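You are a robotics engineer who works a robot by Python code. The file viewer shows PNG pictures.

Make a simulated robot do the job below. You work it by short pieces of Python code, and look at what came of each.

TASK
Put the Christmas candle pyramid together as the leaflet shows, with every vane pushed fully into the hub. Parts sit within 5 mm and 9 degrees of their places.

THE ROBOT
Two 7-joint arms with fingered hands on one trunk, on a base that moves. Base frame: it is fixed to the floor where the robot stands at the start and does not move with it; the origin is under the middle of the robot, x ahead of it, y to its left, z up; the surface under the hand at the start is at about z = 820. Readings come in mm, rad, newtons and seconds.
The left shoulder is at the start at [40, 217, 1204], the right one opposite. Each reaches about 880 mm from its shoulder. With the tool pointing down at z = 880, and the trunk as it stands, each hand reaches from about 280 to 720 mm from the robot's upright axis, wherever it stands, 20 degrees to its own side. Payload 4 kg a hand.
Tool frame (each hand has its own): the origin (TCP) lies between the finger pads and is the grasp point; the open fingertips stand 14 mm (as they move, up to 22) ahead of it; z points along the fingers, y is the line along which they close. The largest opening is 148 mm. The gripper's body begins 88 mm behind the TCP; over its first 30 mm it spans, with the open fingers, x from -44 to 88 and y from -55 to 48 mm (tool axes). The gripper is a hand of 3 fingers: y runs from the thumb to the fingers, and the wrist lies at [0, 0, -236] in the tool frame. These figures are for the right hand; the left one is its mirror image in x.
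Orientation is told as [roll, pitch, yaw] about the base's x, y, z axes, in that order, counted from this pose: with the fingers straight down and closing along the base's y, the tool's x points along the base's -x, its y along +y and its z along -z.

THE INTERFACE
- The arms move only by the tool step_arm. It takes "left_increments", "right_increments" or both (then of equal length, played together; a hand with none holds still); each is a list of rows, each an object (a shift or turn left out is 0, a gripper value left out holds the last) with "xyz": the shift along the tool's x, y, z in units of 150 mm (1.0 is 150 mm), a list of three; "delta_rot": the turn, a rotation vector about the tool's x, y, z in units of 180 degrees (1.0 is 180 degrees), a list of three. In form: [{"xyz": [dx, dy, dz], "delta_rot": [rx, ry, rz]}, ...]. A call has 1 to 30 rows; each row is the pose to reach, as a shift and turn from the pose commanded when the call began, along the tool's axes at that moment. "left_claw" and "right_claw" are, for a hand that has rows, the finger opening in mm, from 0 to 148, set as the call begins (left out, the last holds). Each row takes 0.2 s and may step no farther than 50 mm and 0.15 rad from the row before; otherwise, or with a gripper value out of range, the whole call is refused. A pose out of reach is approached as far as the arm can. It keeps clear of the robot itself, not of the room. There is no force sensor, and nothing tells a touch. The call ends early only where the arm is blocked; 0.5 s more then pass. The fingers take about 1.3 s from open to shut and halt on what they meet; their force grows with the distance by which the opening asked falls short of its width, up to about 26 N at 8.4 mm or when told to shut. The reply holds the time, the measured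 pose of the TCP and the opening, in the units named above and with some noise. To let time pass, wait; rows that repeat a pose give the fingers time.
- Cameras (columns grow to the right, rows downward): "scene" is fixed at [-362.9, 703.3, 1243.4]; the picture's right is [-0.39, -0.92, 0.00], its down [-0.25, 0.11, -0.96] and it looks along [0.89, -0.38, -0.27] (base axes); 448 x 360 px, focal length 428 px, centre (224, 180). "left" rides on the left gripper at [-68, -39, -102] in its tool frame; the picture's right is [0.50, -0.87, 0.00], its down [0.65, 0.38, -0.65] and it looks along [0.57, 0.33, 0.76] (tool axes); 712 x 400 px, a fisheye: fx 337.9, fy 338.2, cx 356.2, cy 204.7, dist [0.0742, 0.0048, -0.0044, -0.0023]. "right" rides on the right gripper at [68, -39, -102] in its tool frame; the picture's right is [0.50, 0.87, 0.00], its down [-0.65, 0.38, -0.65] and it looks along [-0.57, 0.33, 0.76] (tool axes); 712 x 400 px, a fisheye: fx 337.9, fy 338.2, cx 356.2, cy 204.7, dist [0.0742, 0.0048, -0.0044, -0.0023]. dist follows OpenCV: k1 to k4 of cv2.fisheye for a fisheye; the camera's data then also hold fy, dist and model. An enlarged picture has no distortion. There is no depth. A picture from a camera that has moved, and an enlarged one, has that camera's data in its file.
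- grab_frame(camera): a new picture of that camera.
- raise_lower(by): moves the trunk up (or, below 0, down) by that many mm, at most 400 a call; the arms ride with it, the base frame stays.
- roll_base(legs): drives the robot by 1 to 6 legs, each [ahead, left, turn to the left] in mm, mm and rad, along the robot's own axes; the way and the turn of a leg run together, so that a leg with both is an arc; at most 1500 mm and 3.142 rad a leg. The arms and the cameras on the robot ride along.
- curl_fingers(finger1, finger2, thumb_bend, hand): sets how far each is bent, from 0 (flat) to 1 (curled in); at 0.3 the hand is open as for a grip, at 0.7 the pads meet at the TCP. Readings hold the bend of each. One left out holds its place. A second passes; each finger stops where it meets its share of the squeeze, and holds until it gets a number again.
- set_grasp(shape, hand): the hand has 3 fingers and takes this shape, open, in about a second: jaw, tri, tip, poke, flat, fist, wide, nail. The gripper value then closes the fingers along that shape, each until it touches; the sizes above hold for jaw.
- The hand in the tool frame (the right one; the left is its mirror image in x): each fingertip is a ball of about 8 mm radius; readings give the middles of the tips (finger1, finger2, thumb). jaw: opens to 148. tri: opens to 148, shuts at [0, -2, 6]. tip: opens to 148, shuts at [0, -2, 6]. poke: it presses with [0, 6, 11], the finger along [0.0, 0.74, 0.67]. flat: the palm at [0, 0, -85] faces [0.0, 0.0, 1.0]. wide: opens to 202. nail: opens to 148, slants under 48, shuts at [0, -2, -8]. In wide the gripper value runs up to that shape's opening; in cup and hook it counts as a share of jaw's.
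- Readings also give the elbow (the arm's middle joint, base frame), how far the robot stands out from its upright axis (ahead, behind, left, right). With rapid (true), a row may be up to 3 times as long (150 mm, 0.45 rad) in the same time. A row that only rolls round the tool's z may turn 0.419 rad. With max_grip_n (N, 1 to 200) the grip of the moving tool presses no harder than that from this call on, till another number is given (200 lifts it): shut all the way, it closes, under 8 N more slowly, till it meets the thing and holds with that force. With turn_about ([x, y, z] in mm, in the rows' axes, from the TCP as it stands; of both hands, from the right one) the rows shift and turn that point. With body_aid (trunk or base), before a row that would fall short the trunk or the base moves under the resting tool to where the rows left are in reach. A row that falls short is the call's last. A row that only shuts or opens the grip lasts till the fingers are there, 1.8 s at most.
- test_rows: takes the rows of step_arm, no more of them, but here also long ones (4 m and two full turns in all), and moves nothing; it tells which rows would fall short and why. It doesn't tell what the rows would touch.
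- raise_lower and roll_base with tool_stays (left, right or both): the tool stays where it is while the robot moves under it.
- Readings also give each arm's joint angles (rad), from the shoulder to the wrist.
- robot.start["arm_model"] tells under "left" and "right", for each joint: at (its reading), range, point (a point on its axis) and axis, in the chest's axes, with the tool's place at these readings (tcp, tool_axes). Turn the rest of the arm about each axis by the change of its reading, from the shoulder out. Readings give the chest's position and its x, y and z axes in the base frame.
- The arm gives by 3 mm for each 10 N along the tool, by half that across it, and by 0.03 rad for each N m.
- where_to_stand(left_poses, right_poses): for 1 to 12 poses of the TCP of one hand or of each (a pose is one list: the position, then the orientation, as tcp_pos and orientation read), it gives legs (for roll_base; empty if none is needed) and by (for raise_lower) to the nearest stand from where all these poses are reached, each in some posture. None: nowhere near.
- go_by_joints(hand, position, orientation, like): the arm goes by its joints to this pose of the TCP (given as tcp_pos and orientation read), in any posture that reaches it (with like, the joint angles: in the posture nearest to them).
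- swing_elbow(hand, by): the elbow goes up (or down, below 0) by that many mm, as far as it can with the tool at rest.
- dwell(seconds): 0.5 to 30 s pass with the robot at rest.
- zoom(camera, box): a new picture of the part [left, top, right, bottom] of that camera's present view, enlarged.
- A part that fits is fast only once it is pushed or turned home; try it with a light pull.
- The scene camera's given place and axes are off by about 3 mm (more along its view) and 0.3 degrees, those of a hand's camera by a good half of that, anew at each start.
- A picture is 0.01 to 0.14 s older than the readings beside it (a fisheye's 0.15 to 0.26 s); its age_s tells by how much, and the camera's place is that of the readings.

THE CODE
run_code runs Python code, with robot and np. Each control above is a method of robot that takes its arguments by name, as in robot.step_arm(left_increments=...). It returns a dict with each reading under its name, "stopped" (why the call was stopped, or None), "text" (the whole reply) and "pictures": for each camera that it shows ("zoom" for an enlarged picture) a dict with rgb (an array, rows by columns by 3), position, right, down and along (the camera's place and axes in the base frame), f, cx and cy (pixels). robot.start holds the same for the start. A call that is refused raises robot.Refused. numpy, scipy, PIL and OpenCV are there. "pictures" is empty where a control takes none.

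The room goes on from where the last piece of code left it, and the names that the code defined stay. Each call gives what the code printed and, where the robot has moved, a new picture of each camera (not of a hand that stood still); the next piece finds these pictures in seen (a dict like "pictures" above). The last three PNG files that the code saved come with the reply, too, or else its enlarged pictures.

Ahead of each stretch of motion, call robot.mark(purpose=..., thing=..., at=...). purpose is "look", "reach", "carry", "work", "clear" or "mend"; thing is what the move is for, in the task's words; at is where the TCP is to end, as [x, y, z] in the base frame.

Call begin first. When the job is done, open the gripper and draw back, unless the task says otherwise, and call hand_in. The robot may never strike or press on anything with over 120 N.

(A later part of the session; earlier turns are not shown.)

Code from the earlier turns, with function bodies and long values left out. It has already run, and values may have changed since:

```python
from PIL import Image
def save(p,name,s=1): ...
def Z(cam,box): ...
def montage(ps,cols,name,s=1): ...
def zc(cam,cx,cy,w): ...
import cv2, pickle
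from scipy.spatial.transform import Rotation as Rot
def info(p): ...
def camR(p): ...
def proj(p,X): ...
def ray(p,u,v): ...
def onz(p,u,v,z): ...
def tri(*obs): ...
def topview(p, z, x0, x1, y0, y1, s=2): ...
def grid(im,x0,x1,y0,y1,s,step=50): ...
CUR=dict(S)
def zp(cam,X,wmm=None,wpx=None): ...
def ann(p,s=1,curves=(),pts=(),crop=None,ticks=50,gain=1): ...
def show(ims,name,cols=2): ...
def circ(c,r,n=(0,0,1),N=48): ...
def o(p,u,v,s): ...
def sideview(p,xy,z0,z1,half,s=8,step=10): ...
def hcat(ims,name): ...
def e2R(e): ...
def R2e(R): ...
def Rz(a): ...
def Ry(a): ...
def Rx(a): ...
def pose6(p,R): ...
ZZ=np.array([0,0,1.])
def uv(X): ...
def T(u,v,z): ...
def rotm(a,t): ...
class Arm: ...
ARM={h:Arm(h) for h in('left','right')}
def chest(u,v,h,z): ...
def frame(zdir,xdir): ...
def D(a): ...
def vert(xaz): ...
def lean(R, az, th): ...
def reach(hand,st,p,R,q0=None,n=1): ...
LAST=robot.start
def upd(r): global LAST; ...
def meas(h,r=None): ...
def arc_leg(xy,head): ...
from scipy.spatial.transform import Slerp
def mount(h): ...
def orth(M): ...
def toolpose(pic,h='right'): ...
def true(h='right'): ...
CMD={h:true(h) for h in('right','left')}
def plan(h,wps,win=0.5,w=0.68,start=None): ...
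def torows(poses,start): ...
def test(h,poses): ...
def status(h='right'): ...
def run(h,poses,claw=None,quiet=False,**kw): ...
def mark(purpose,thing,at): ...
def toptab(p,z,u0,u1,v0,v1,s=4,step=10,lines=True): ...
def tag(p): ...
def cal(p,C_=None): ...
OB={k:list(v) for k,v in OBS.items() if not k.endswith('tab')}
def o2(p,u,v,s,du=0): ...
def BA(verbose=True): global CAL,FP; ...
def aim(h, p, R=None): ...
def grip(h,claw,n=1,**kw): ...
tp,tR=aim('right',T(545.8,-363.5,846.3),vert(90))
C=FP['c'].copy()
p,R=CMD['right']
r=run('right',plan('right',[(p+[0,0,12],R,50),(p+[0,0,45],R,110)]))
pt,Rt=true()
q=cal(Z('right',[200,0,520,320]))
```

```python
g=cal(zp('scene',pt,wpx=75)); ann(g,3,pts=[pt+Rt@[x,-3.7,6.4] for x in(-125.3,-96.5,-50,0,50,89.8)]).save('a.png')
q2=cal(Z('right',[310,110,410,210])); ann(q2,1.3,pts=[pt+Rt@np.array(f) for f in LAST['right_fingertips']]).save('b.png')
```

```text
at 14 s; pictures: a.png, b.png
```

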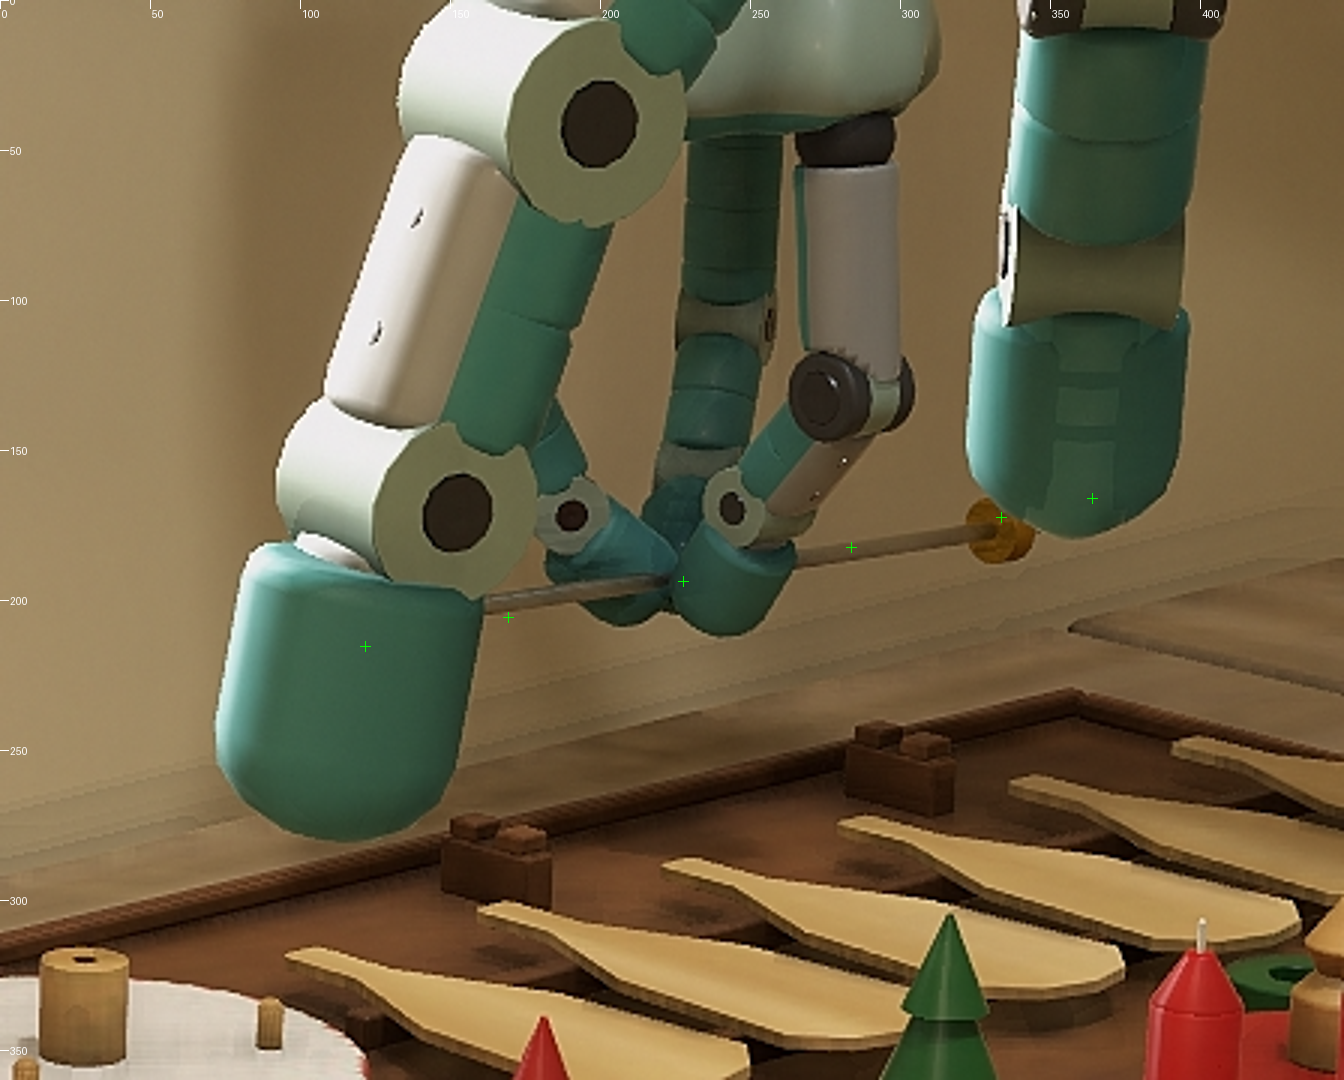

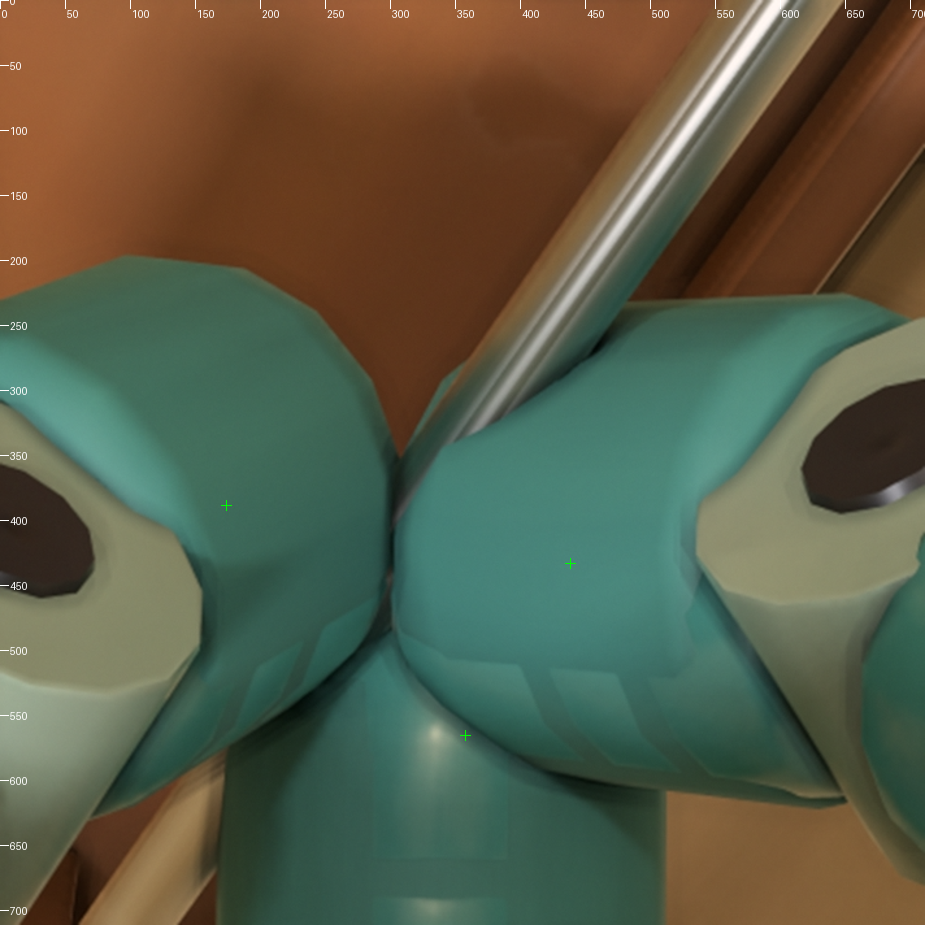

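```python
def sim(h,poses,every=3,q0=None,mid=0.03):
    c=np.array(LAST['chest position']); Rc=np.array(LAST['chest axes']).T; A=ARM[h]; q=np.array(LAST[h+'_joint angles']) if q0 is None else q0
    for i,(p,R) in enumerate(poses):
        q,e,P=A.ik(Rc.T@(p-c),Rc.T@R,q,it=14,mid=mid); P=P@Rc.T+c
        if i%every==0 or i==len(poses)-1: print(i,uv(p).round(),p[2].round(),q,'e',round(e,1),'elb',uv(P[3]).round(),P[3][2].round(),'wr',uv(P[5]).round(),P[5][2].round())
    return q
Rins=frame(D(135),ZZ)
p,R=CMD['right']
Rm=Slerp([0,1],Rot.from_matrix([R,Rins]))
path=plan('right',[(T(510,-300,985),Rm(.25).as_matrix(),200),(T(330,-60,1050),Rm(.75).as_matrix(),220),(T(187,92,1030),Rins,200)])
sim('right',path); test('right',path)
```

```text
0 [ 544. -359.] 897.0 [ 1.2   1.17 -1.13  0.67 -2.29  1.84  2.82] e 0.0 elb [ 271. -408.] 1153.0 wr [ 546. -364.] 1133.0
3 [ 513. -307.] 969.0 [ 1.35  1.2  -1.15  0.67 -2.17  2.1   2.57] e 0.0 elb [ 271. -416.] 1180.0 wr [ 548. -377.] 1191.0
6 [ 444. -213.] 1009.0 [ 1.18  1.26 -0.99  0.99 -1.8   2.09  2.71] e 0.0 elb [ 260. -441.] 1167.0 wr [ 520. -342.] 1191.0
9 [ 368. -110.] 1036.0 [ 0.96  1.22 -0.81  1.25 -1.38  1.85  2.88] e 0.0 elb [ 257. -438.] 1137.0 wr [ 483. -275.] 1158.0
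12 [289. -16.] 1044.0 [ 0.82  1.09 -0.74  1.44 -1.11  1.56  2.95] e 0.0 elb [ 256. -407.] 1091.0 wr [ 433. -191.] 1107.0
15 [209.  69.] 1033.0 [ 0.75  0.88 -0.75  1.52 -0.98  1.34  2.91] e 0.0 elb [ 247. -351.] 1036.0 wr [ 371. -101.] 1046.0
17 [187.  92.] 1030.0 [ 0.75  0.82 -0.79  1.52 -0.94  1.3   2.87] e 0.0 elb [ 243. -331.] 1023.0 wr [354. -75.] 1030.0
18 rows: every row is in reach
right fingertips at the last pose, as now bent (base frame): [[450.0, 215.0, 1038.0], [450.0, 215.0, 1027.0], [442.0, 203.0, 1032.0]]
at 14 s; pictures: scene
```

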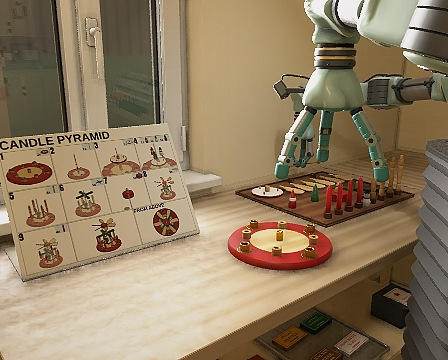

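```python
r=upd(robot.swing_elbow(hand='right',by=50)); status()
path=plan('right',[(T(510,-300,985),Rm(.25).as_matrix(),200),(T(330,-60,1050),Rm(.75).as_matrix(),220),(T(187,92,1025),Rins,200)])
sim('right',path,mid=0.03); test('right',path)
```

```text
t=15.6 right uv=[ 545.89 -363.42] z=891.2 err=[-0.64 -0.65  0.49] rot=[0.3  0.33 0.04] w=2.6 bend=[0.71, 0.71, 0.69] q=[1.602, 1.178, -2.096, 0.7, -1.604, 1.501, 2.953] elbow=[ 273. -406.],1203.4 chest=1210.2 stopped=None
0 [ 544. -359.] 897.0 [ 1.59  1.16 -2.07  0.66 -1.6   1.54  2.91] e 0.0 elb [ 277. -399.] 1199.0 wr [ 546. -364.] 1133.0
3 [ 513. -307.] 969.0 [ 1.71  1.2  -1.99  0.67 -1.56  1.84  2.63] e 0.0 elb [ 272. -414.] 1221.0 wr [ 548. -377.] 1191.0
6 [ 444. -212.] 1009.0 [ 1.69  1.29 -1.83  0.99 -1.35  1.84  2.71] e 0.0 elb [ 261. -443.] 1217.0 wr [ 520. -342.] 1191.0
9 [ 367. -110.] 1036.0 [ 1.54  1.29 -1.7   1.25 -0.97  1.64  2.76] e 0.0 elb [ 262. -440.] 1202.0 wr [ 483. -275.] 1158.0
12 [288. -16.] 1043.0 [ 1.37  1.19 -1.63  1.43 -0.62  1.38  2.68] e 0.0 elb [ 272. -409.] 1176.0 wr [ 433. -191.] 1105.0
15 [209.  69.] 1029.0 [ 1.21  1.   -1.57  1.51 -0.38  1.19  2.51] e 0.0 elb [ 280. -350.] 1132.0 wr [ 371. -101.] 1042.0
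17 [187.  92.] 1025.0 [ 1.17  0.93 -1.55  1.5  -0.33  1.17  2.44] e 0.0 elb [ 279. -328.] 1117.0 wr [354. -75.] 1025.0
18 rows: every row is in reach
right fingertips at the last pose, as now bent (base frame): [[450.0, 215.0, 1033.0], [450.0, 215.0, 1022.0], [442.0, 203.0, 1027.0]]
at 16 s; pictures: scene
```

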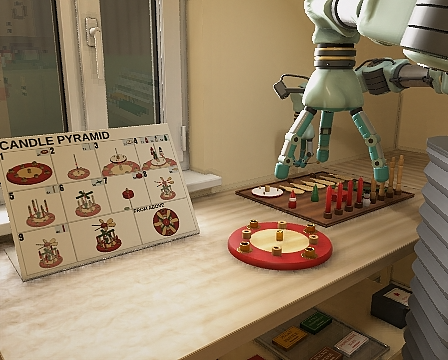

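```python
r=run('right',path); print(r['right_fingertips'])
pt,Rt=true()
pts=[pt+Rt@[x,-3.7,6.4] for x in(-125.3,-96.5,-50,0,50,89.8)]+[C]
g=cal(zp('scene',pt-[0,0,50],wpx=150)); ann(g,3,pts=pts).save('a.png')
q=cal(Z('right',[200,220,360,380])); ann(q,1.5,pts=pts).save('b.png')
```

```text
t=20.3 right uv=[185.07  91.67] z=1028.1 err=[-1.79 -0.8   3.1 ] rot=[-0.08  0.27  0.24] w=2.6 bend=[0.71, 0.71, 0.69] q=[1.223, 0.949, -1.621, 1.536, -0.274, 1.15, 2.416] elbow=[ 279. -333.],1128.2 chest=1210.6 stopped=None
[[5.3, 3.6, 5.3], [-4.7, 4.2, 4.7], [-0.1, -10.4, 6.4]]
at 20 s; pictures: scene, right, a.png, b.png
```

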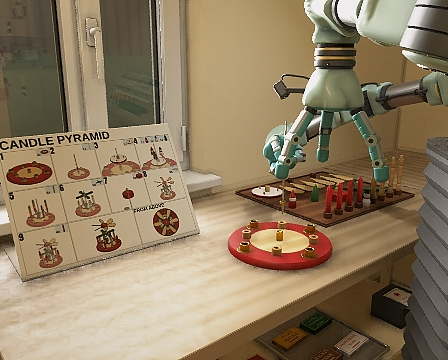

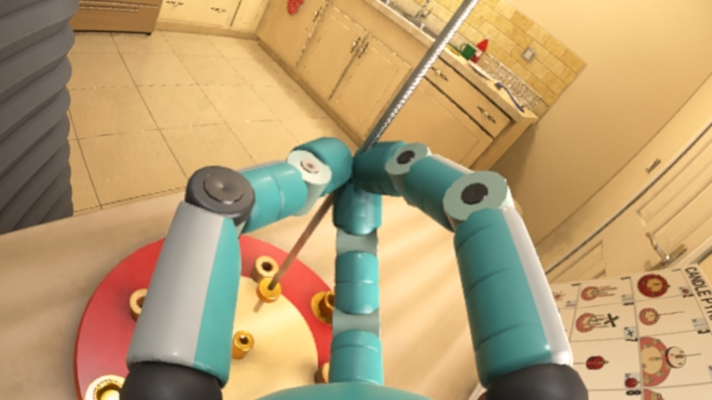

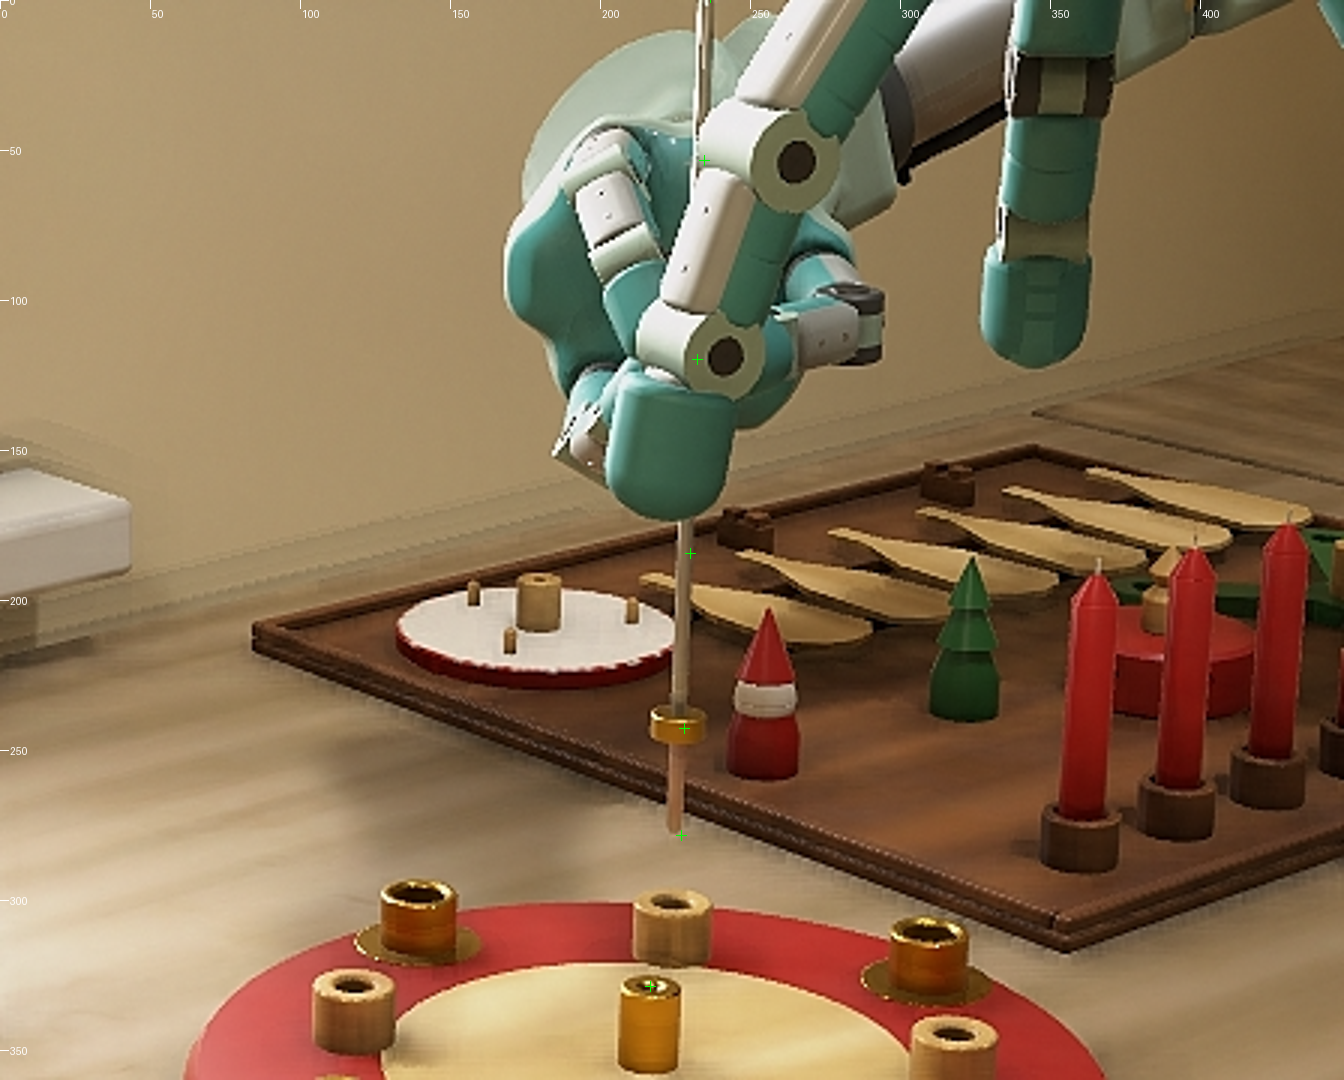

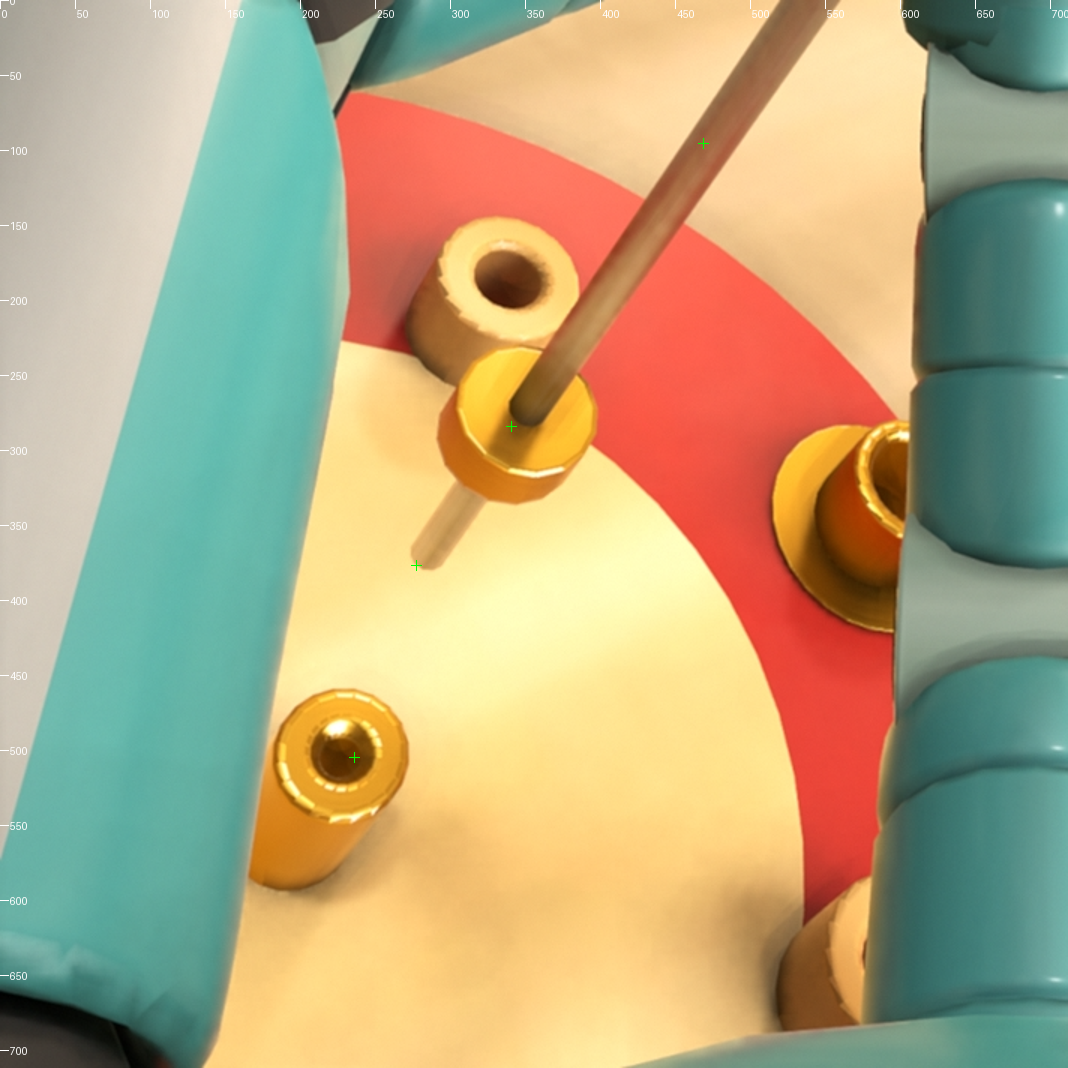

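```python
def raw(cam,box): return Z(cam,box)
Q1=Z('right',[200,220,360,380]); Q2=Z('right',[40,340,160,400]); Q3=Z('right',[370,0,500,130])
G1=zp('scene',pt-[0,0,125],wpx=75); G2=zp('scene',pt+[0,0,60],wpx=75)
OB['c'].append(o(Q1,342,754,1.5)); OB['w2'].append(o(Q1,509,276,1.5))
BA(False)
show([ann(cal(G1),2,pts=[FP['c']]),ann(cal(G2),2)],'a.png'); show([ann(cal(Q2),1,pts=[FP['b2'],FP['b3']]),ann(cal(Q3),1)],'b.png')
```

```text
scene [ 0.75 -1.13  5.93  0.34 -0.    0.51] sd [1.06 1.42 3.17 1.06 0.75 1.24]
left [-0.45 -1.39 -1.36  1.42 -3.53  1.61] sd [0.94 0.91 0.84 2.54 2.59 1.91]
right [ 0.94 -0.57 -1.41 -0.67 -3.64  0.16] sd [0.59 0.39 0.72 0.93 1.56 0.94]
at 20 s; pictures: a.png, b.png
```

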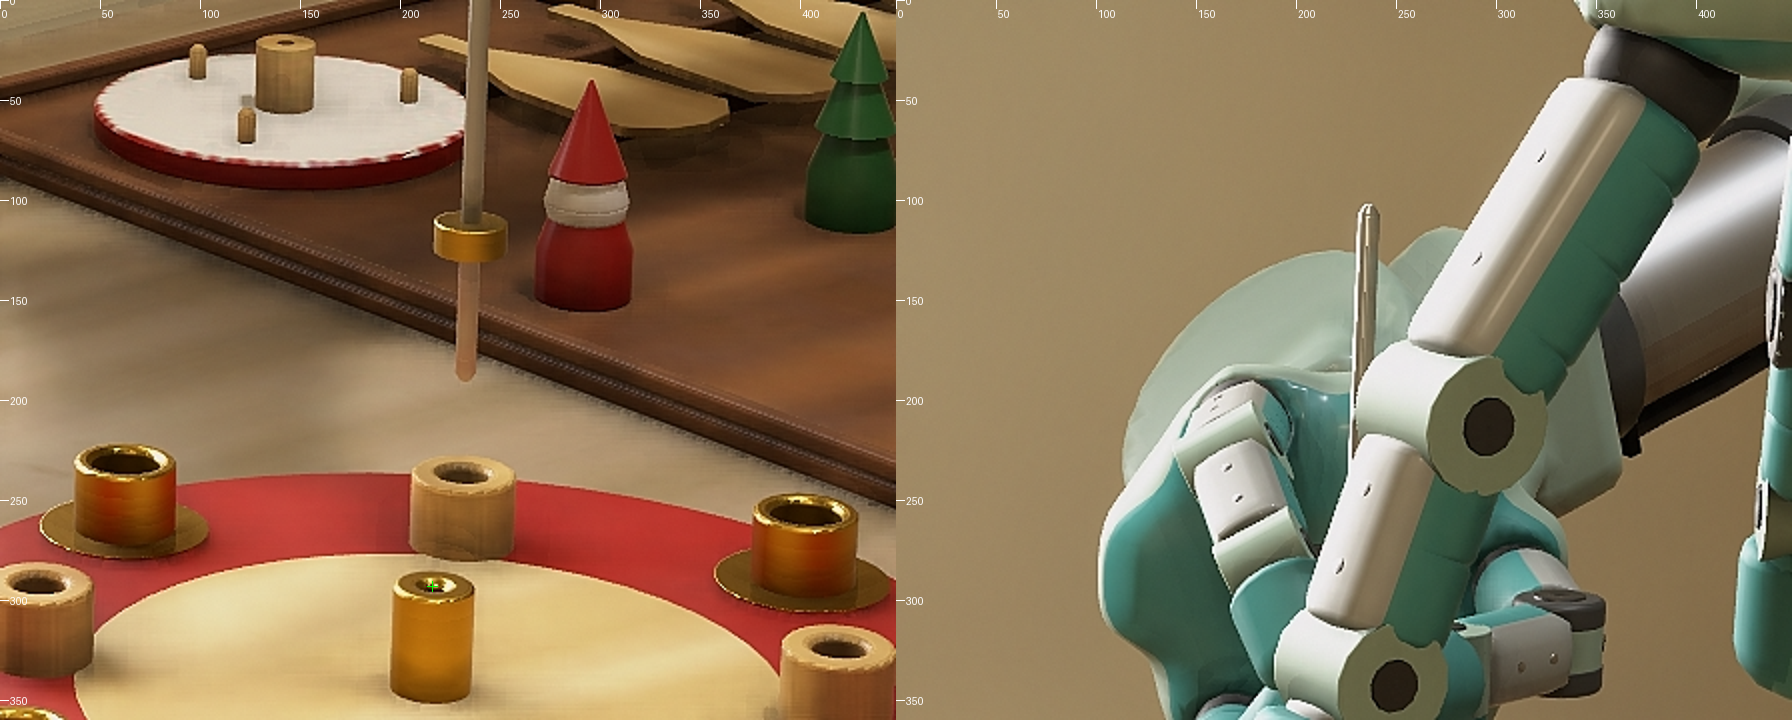

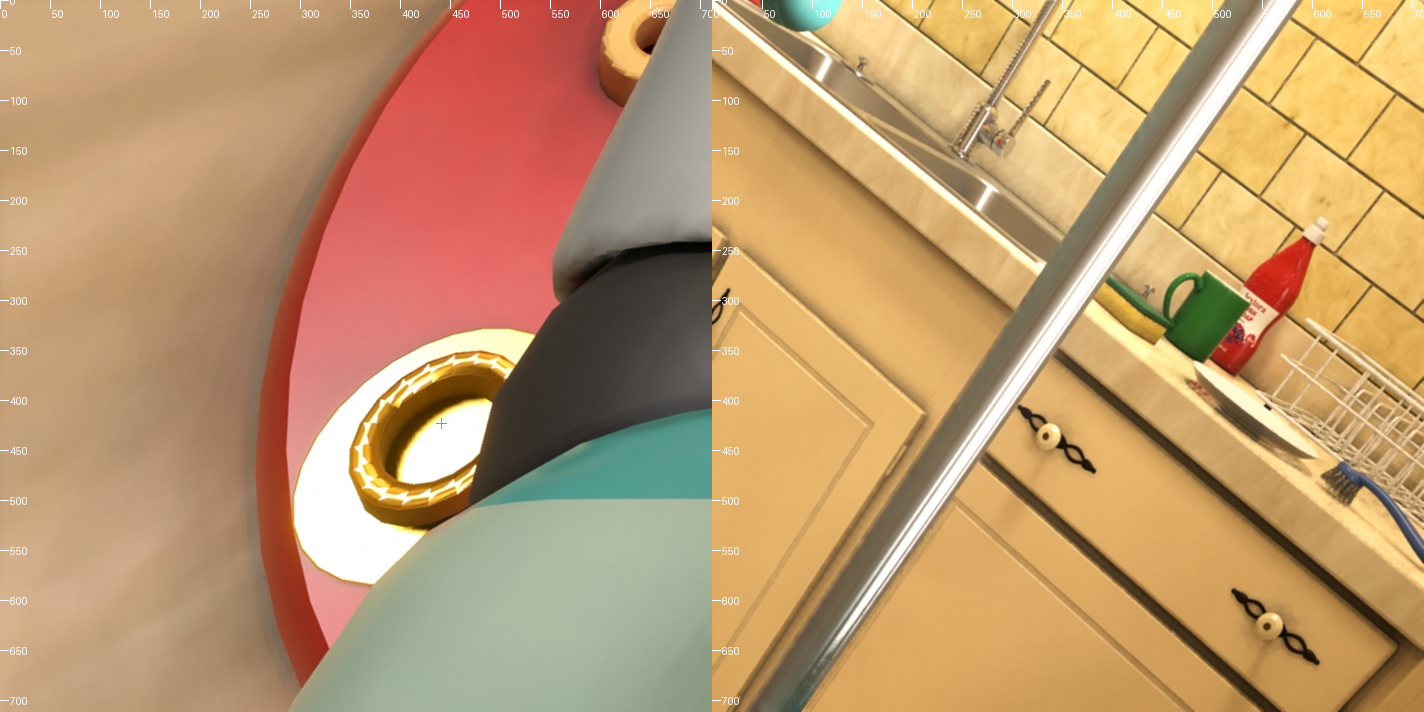

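```python
C=FP['c'].copy(); print('C',uv(C),C[2])
def tric(*obs): return tri(*[(cal(p),u,v) for p,u,v in obs])
col,e1=tric(o(Q1,526,410,1.5),o(G1,471,221,2)); tip,e2=tric(o(Q1,424,559,1.5),o(G1,465.5,378,2))
print(e1,e2)
for X in(col,tip): print(uv(X),X[2],Rt.T@(X-pt))
o_,d=ray(cal(G2),(1368-896)/2,206/2)
for zt in (3,6,9):
    # point on the ray with tool z = zt
    t=(zt-Rt[:,2]@(o_-pt))/(Rt[:,2]@d); print('top',Rt.T@(o_+t*d-pt))
for uvp in [(1285-712+ -28,0),(790-712,700)]:
    o_,d=ray(cal(Q3),*uvp); t=(-2.6-Rt[:,1]@(o_-pt))/(Rt[:,1]@d); print('rod',Rt.T@(o_+t*d-pt))
```

```text
C [181.94  96.96] 860.2467495071479
[0.01 0.01] [0.08 0.08]
[178.15  94.1 ] 935.718278530561 [-92.42  -2.81   6.32]
[177.69  94.55] 904.1227771982826 [-124.02   -2.7     6.86]
top [89.47 -3.63  3.  ]
top [89.86 -3.58  6.  ]
top [90.25 -3.53  9.  ]
rod [77.41 -2.6   6.77]
rod [24.65 -2.6   4.07]
at 20 s; pictures: none, as the robot has not moved
```

```python
def align(a,b):
    a=a/np.linalg.norm(a); b=b/np.linalg.norm(b); v=np.cross(a,b); s=np.linalg.norm(v)
    return np.eye(3) if s<1e-9 else rotm(v/s,np.arctan2(s,a@b))
tipT=np.array([-125.0,-2.7,6.9]); axT=np.array([214,-0.9,-2.6])
Rg=align(Rt@axT,ZZ)@Rt; pg=C+[0,0,5]-Rg@tipT
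tp,tR=aim('right',pg,Rg)
run('right',plan('right',[(tp+[0,0,10],tR,70),(tp,tR,40)]))
pt,Rt=true(); X=pt+Rt@tipT; print(uv(X),X[2])
Q1=zp('right',X,wmm=60); G1=zp('scene',X+[0,0,10],wpx=75)
show([ann(cal(Q1),1.2,pts=[X,C]),ann(cal(G1),4,pts=[X,C],crop=(124,80,324,300))],'a.png')
```

```text
t=21.8 right uv=[188.36  95.17] z=989.4 err=[-1.4  -1.    2.16] rot=[0.19 0.32 0.12] w=2.6 bend=[0.71, 0.71, 0.69] q=[1.166, 0.901, -1.628, 1.442, -0.298, 1.199, 2.344] elbow=[ 276. -317.],1109.7 chest=1210.6 stopped=None
[182.32  97.29] 864.3060840043153
at 22 s; pictures: scene, right, a.png
```

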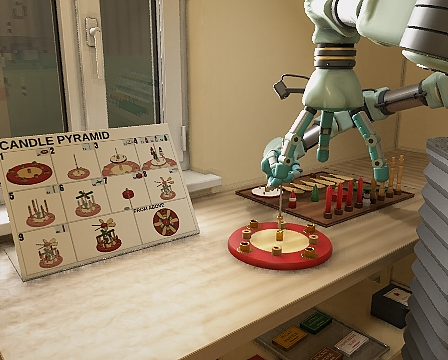

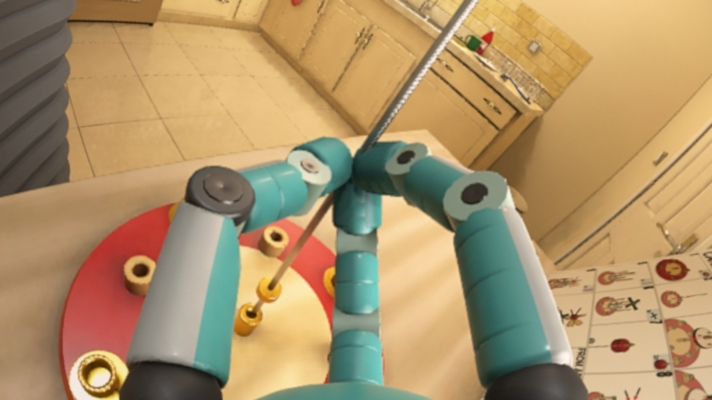

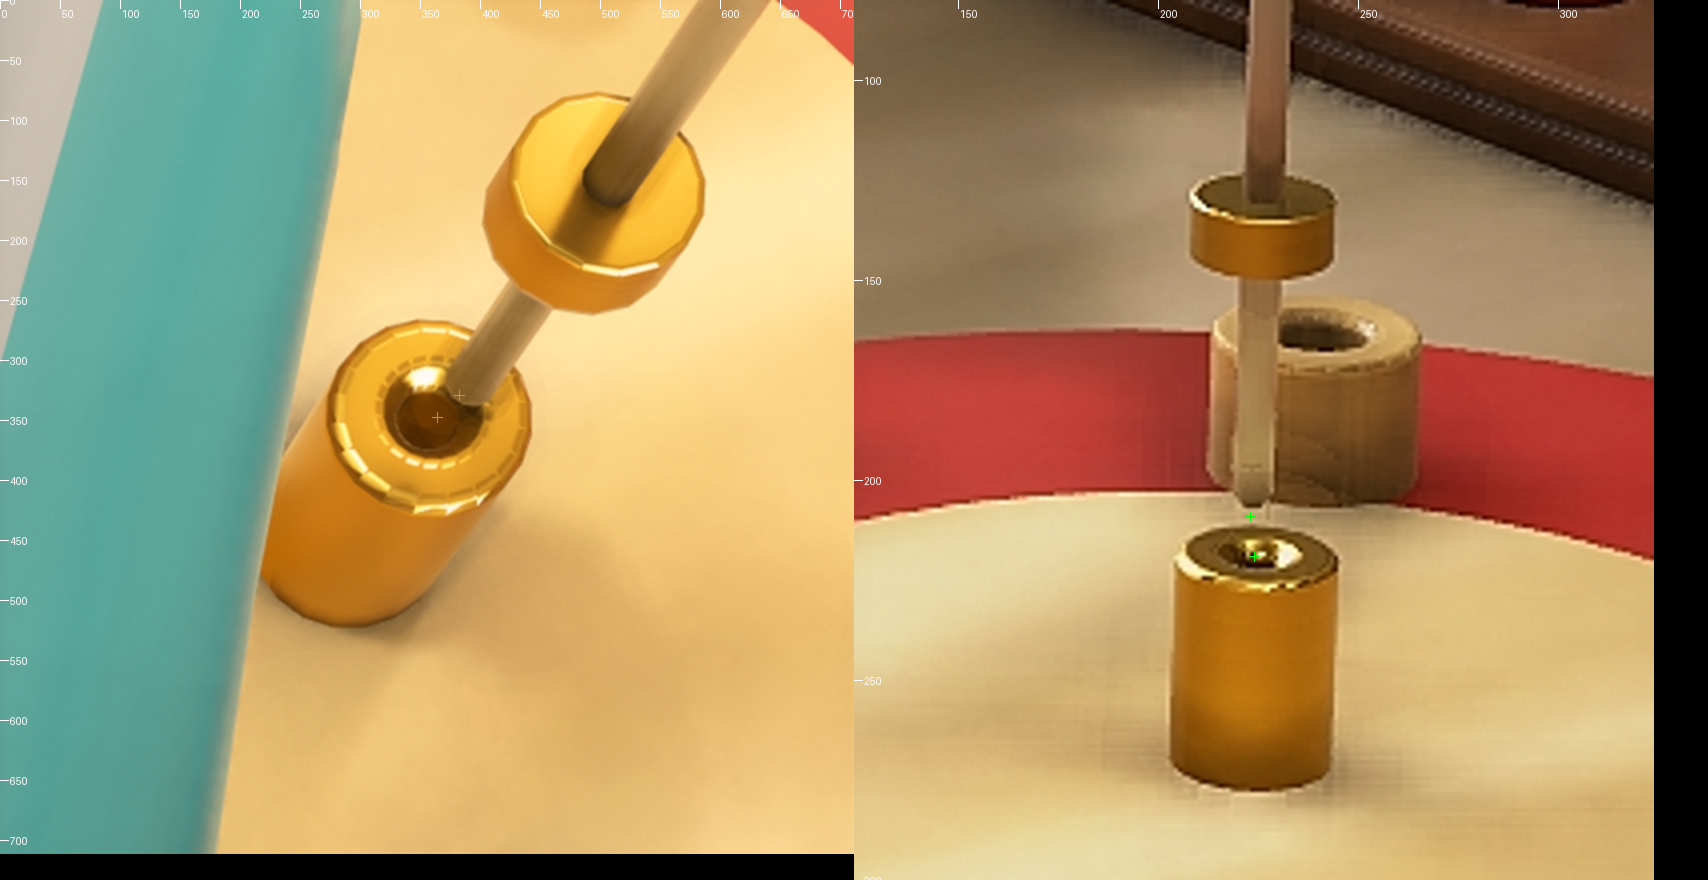

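```python
tipX,e=tric(o(Q1,466,386,1.2),(G1,223.5,205)); hole,e2=tric(o(Q1,430,415,1.2),(G1,224.75,218.75)); colX,e3=tric(o(Q1,607,181,1.2),(G1,226.5,129.5))
print(tipX-hole,colX-hole,e,e2,e3,hole-C)
OB['c'].append(o(Q1,430,415,1.2))
```

```text
[0.54 0.67 5.7 ] [ 0.69  0.45 36.92] [0.01 0.01] [0.18 0.18] [0.02 0.02] [-0.22 -0.34  0.11]
at 22 s; pictures: none, as the robot has not moved
```

```python
p,R=CMD['right']; d=np.array([-0.55,-0.62,0])
run('right',plan('right',[(p+d+[0,0,-2],R,15),(p+d+[0,0,-10],R,18),(p+d+[0,0,-27],R,25)]))
pt,Rt=true(); X=pt+Rt@tipT; print(uv(X),X[2])
Q1=zp('right',C,wmm=60); G1=zp('scene',C+[0,0,10],wpx=75)
show([ann(cal(Q1),1.2,pts=[pt+Rt@[-92.4,-2.8,6.3],C]),ann(cal(G1),4,pts=[pt+Rt@[-92.4,-2.8,6.3],C],crop=(124,80,324,300))],'a.png')
```

```text
t=23.8 right uv=[186.1   95.23] z=961.1 err=[-3.05 -0.88  0.91] rot=[0.09 0.32 0.19] w=2.6 bend=[0.71, 0.71, 0.69] q=[1.115, 0.871, -1.627, 1.382, -0.309, 1.236, 2.283] elbow=[ 275. -312.],1095.7 chest=1210.6 stopped=None
[179.99  97.13] 836.0600287542845
at 24 s; pictures: scene, right, a.png
```

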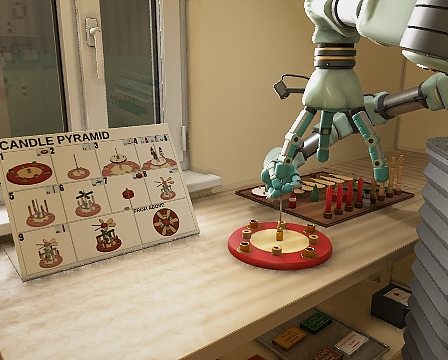

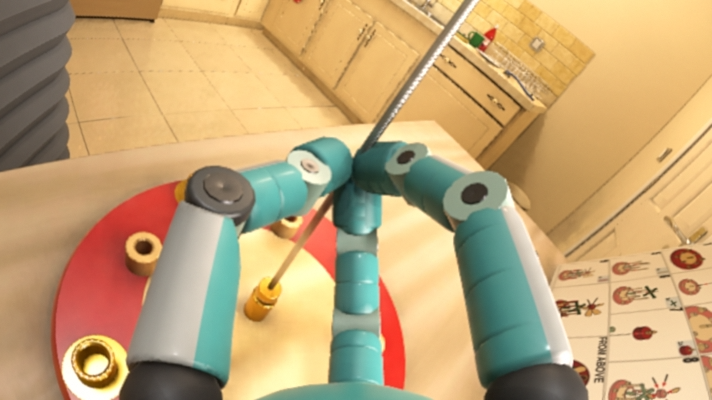

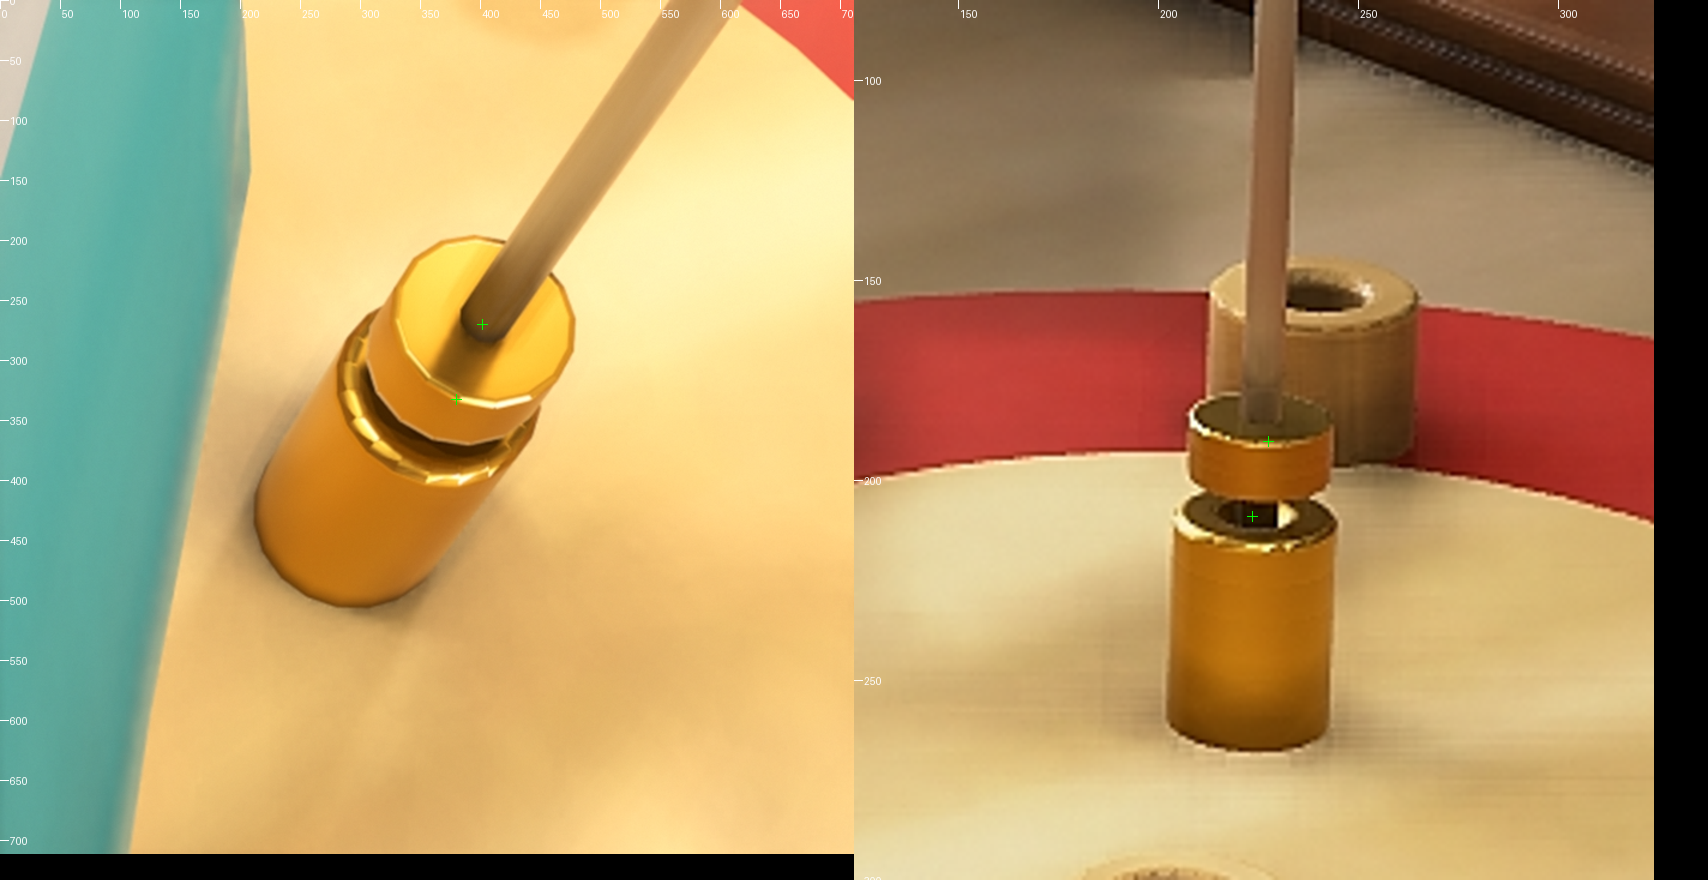

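```python
LF=zc('scene',164,222,72)
src=np.float32([[58,738-576],[596,622-576],[692,944-576],[152,1089-576]])/1.6
ann(LF,3).save('a.png')
Hh=cv2.getPerspectiveTransform(src,np.float32([[0,0],[1200,0],[1200,900],[0,900]]))
Image.fromarray(cv2.warpPerspective(LF['rgb'],Hh,(1200,900),flags=cv2.INTER_CUBIC)).save('b.png')
# finger joints (shut) from the hand camera
Hc=cal(CUR['right']); pt,Rt=toolpose(CUR['right'])
def inplane(pic,u,v,n,off):
    o_,d=ray(pic,u,v); oT=Rt.T@(o_-pt); dT=Rt.T@d; n=np.array(n); return oT+dT*(off-n@oT)/(n@dT)
for nm,(u,v) in dict(mid=(219,190),dist=(310,166)).items(): print('thumb',nm,inplane(Hc,u,v,[1,0,0],10.5))
for nm,(u,v) in dict(mid=(475,194),dist=(406,157)).items():
    X=inplane(Hc,u,v,[.5,-.866,0],10); print('f1',nm,X@[.866,.5,0],X[2])
```

```text
thumb mid [ 10.5  -43.61 -41.77]
thumb dist [ 10.5  -22.01 -16.37]
f1 mid 40.18712781527571 -40.74229463132654
f1 dist 24.75882357866394 -12.690331135394402
at 24 s; pictures: a.png, b.png
```

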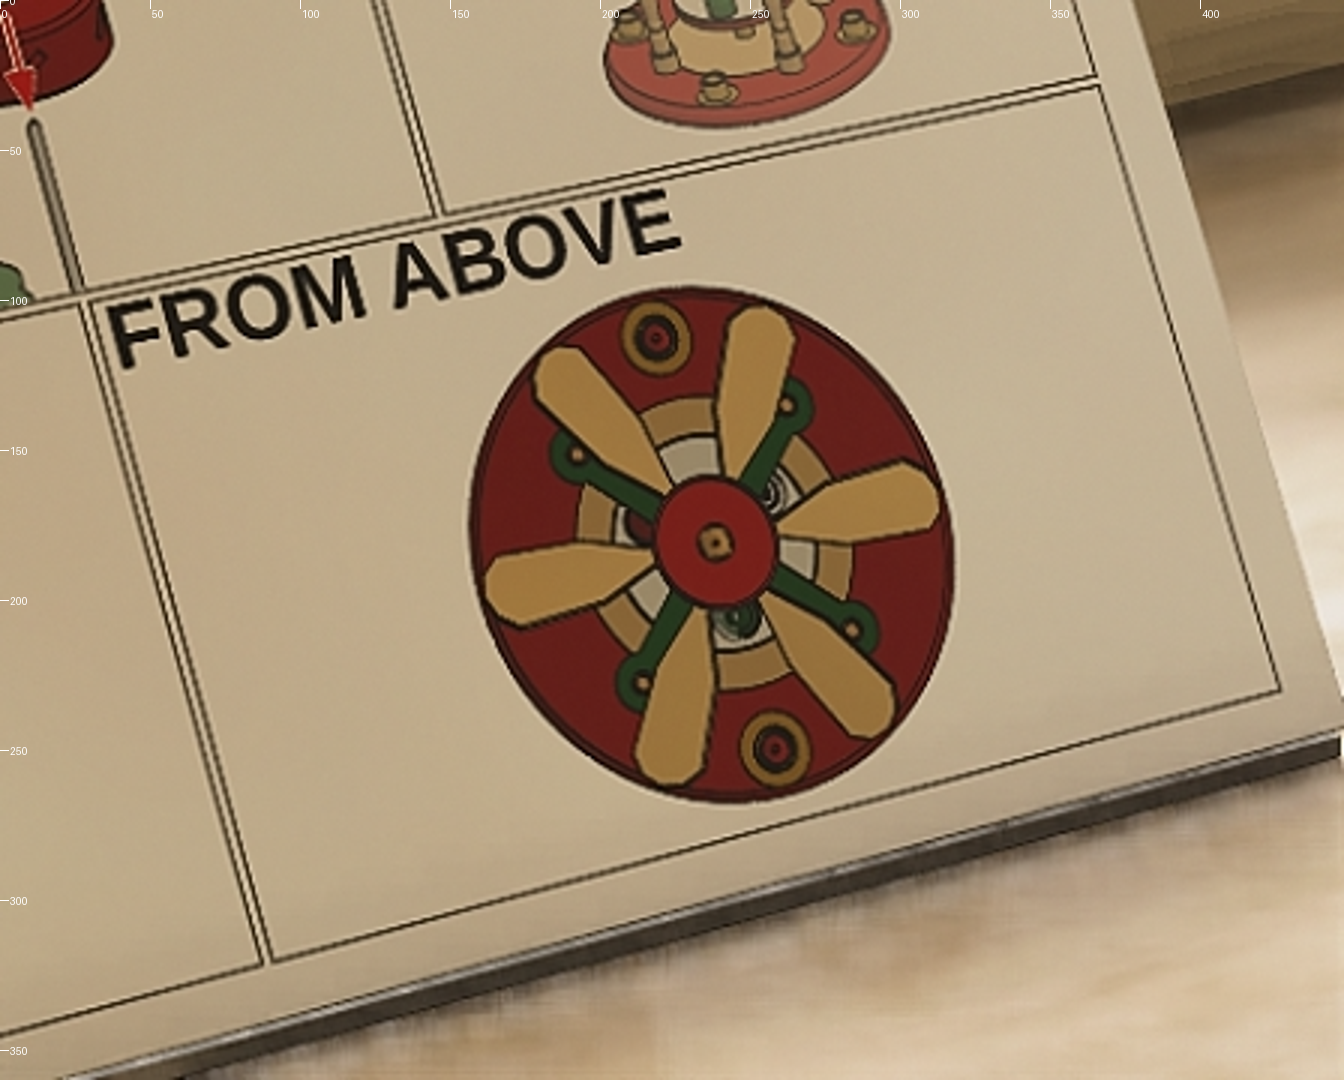

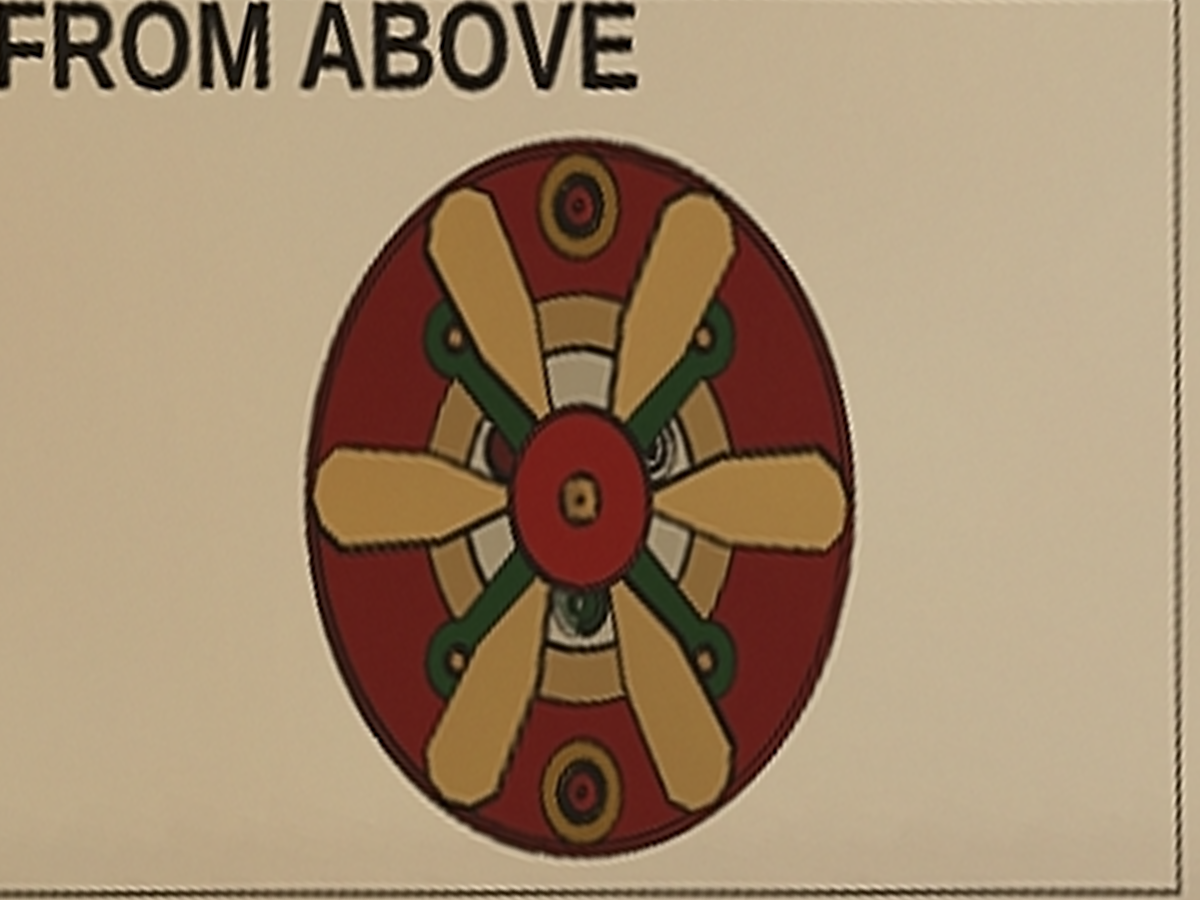

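```python
def run2(pr,pl,rclaw=None,lclaw=None,**kw):
    n=max(len(pr),len(pl)); pr=pr+[pr[-1]]*(n-len(pr)); pl=pl+[pl[-1]]*(n-len(pl))
    for i in range(0,n,30):
        a=dict(right_increments=torows(pr[i:i+30],CMD['right']),left_increments=torows(pl[i:i+30],CMD['left']),**kw)
        if i==0:
            if rclaw is not None: a['right_claw']=rclaw
            if lclaw is not None: a['left_claw']=lclaw
        r=upd(robot.step_arm(**a))
        if r['stopped']:
            print('STOPPED',r['text']); CMD['right']=true('right'); CMD['left']=true('left'); return r
        CMD['right']=pr[i:i+30][-1]; CMD['left']=pl[i:i+30][-1]
    status('right'); status('left'); return r
_true=true
def true(h='right'):
    pic=robot.grab_frame(camera=h)['pictures'][h]; pic['cam']=h; CUR[h]=pic; return toolpose(pic,h)
def Z(cam,box):
    p=robot.zoom(camera=cam,box=[float(b) for b in box])['pictures']['zoom']; p['cam']=cam; return p
def bend(r): return 0.3+(82-r)/185
# two-finger pinch: thumb at r=26, finger2 at r=8.5
tT=np.array([0,-26,6.]); tF=np.array([-.866*8.5,.5*8.5,6.]); PIN=(tT+tF)/2; ch=tF-tT; print(np.linalg.norm(ch),PIN)
PHI=np.degrees(np.arctan2(ch[1],ch[0]))-90; print(PHI)
def pinchR(lam,th): return lean(vert(lam+180+PHI),lam,th)
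Rp=pinchR(270,35); print(Rp@ch)
PL=FP['plate'].copy(); print(uv(PL),PL[2])
pin=np.r_[PL[:2],PL[2]-5.5]; pp=pin-Rp@PIN
p,R=CMD['right']; Sm=Slerp([0,1],Rot.from_matrix([R,Rp]))
pathR=[CMD['right']]*2+plan('right',[(p-R[:,2]*35+[0,0,5],R,110),(T(380,-70,985),Sm(.6).as_matrix(),220),(pp+[0,0,70],Rp,200),(pp+[0,0,32],Rp,100)])
sim('right',pathR); test('right',pathR)
RL=lean(vert(170+14+210),170,10); pL=T(-110,150,1100)
p,R=CMD['left']; pathL=plan('left',[((p+pL)/2,Rz(70)@R,200),(pL,RL,200)])
sim('left',pathL,6); test('left',pathL)
```

```text
31.132729096563313 [ -3.68 -10.88   6.  ]
13.676478497495381
[30.17  7.69 -0.  ]
[ 497.39 -158.68] 852.7716447129962
0 [189.  95.] 960.0 [ 1.11  0.85 -1.63  1.34 -0.31  1.25  2.27] e 0.0 elb [ 272. -305.] 1093.0 wr [356. -71.] 964.0
3 [201.  83.] 963.0 [ 1.12  0.88 -1.64  1.32 -0.33  1.3   2.26] e 0.0 elb [ 274. -312.] 1098.0 wr [368. -84.] 967.0
6 [277.  17.] 973.0 [ 1.27  1.08 -1.73  1.37 -0.44  1.24  2.44] e 0.0 elb [ 277. -376.] 1148.0 wr [ 415. -165.] 1028.0
9 [369. -60.] 981.0 [ 1.51  1.25 -1.85  1.36 -0.73  1.19  2.75] e 0.0 elb [ 266. -428.] 1195.0 wr [ 453. -241.] 1106.0
12 [ 457. -123.] 949.0 [ 1.59  1.25 -1.93  1.19 -0.97  1.17  2.87] e 0.0 elb [ 266. -429.] 1203.0 wr [ 487. -280.] 1122.0
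15 [ 507. -157.] 903.0 [ 1.51  1.19 -1.94  1.02 -1.02  1.1   2.87] e 0.0 elb [ 272. -410.] 1191.0 wr [ 507. -292.] 1096.0
17 [ 507. -157.] 888.0 [ 1.46  1.18 -1.92  0.99 -0.99  1.08  2.84] e 0.0 elb [ 273. -406.] 1183.0 wr [ 507. -292.] 1081.0
18 rows: every row is in reach
right fingertips at the last pose, as now bent (base frame): [[824.0, 56.0, 889.0], [828.0, 48.0, 882.0], [814.0, 46.0, 883.0]]
0 [-58. 236.] 1084.0 [ 1.78  0.63 -1.48  1.98 -2.04  2.09 -0.88] e 0.0 elb [-303.  363.] 1279.0 wr [-58. 236.] 1320.0
6 [-73. 210.] 1089.0 [ 1.76  0.62 -1.42  2.08 -2.04  2.13 -0.06] e 0.0 elb [-302.  363.] 1275.0 wr [-73. 210.] 1325.0
12 [-88. 185.] 1094.0 [ 1.72  0.63 -1.33  2.18 -2.02  2.15  0.81] e 0.0 elb [-304.  365.] 1265.0 wr [-94. 192.] 1329.0
18 [-100.  166.] 1097.0 [ 1.66  0.66 -1.2   2.29 -2.02  2.14  1.69] e 0.0 elb [-313.  369.] 1249.0 wr [-126.  179.] 1331.0
24 [-110.  150.] 1100.0 [ 1.64  0.65 -1.13  2.4  -2.05  2.15  2.42] e 0.0 elb [-310.  369.] 1245.0 wr [-150.  157.] 1332.0
25 rows: every row is in reach
left fingertips at the last pose, as now bent (base frame): [[135.0, 112.0, 1091.0], [228.0, 218.0, 1109.0], [91.0, 247.0, 1085.0]]
at 24 s; pictures: scene
```

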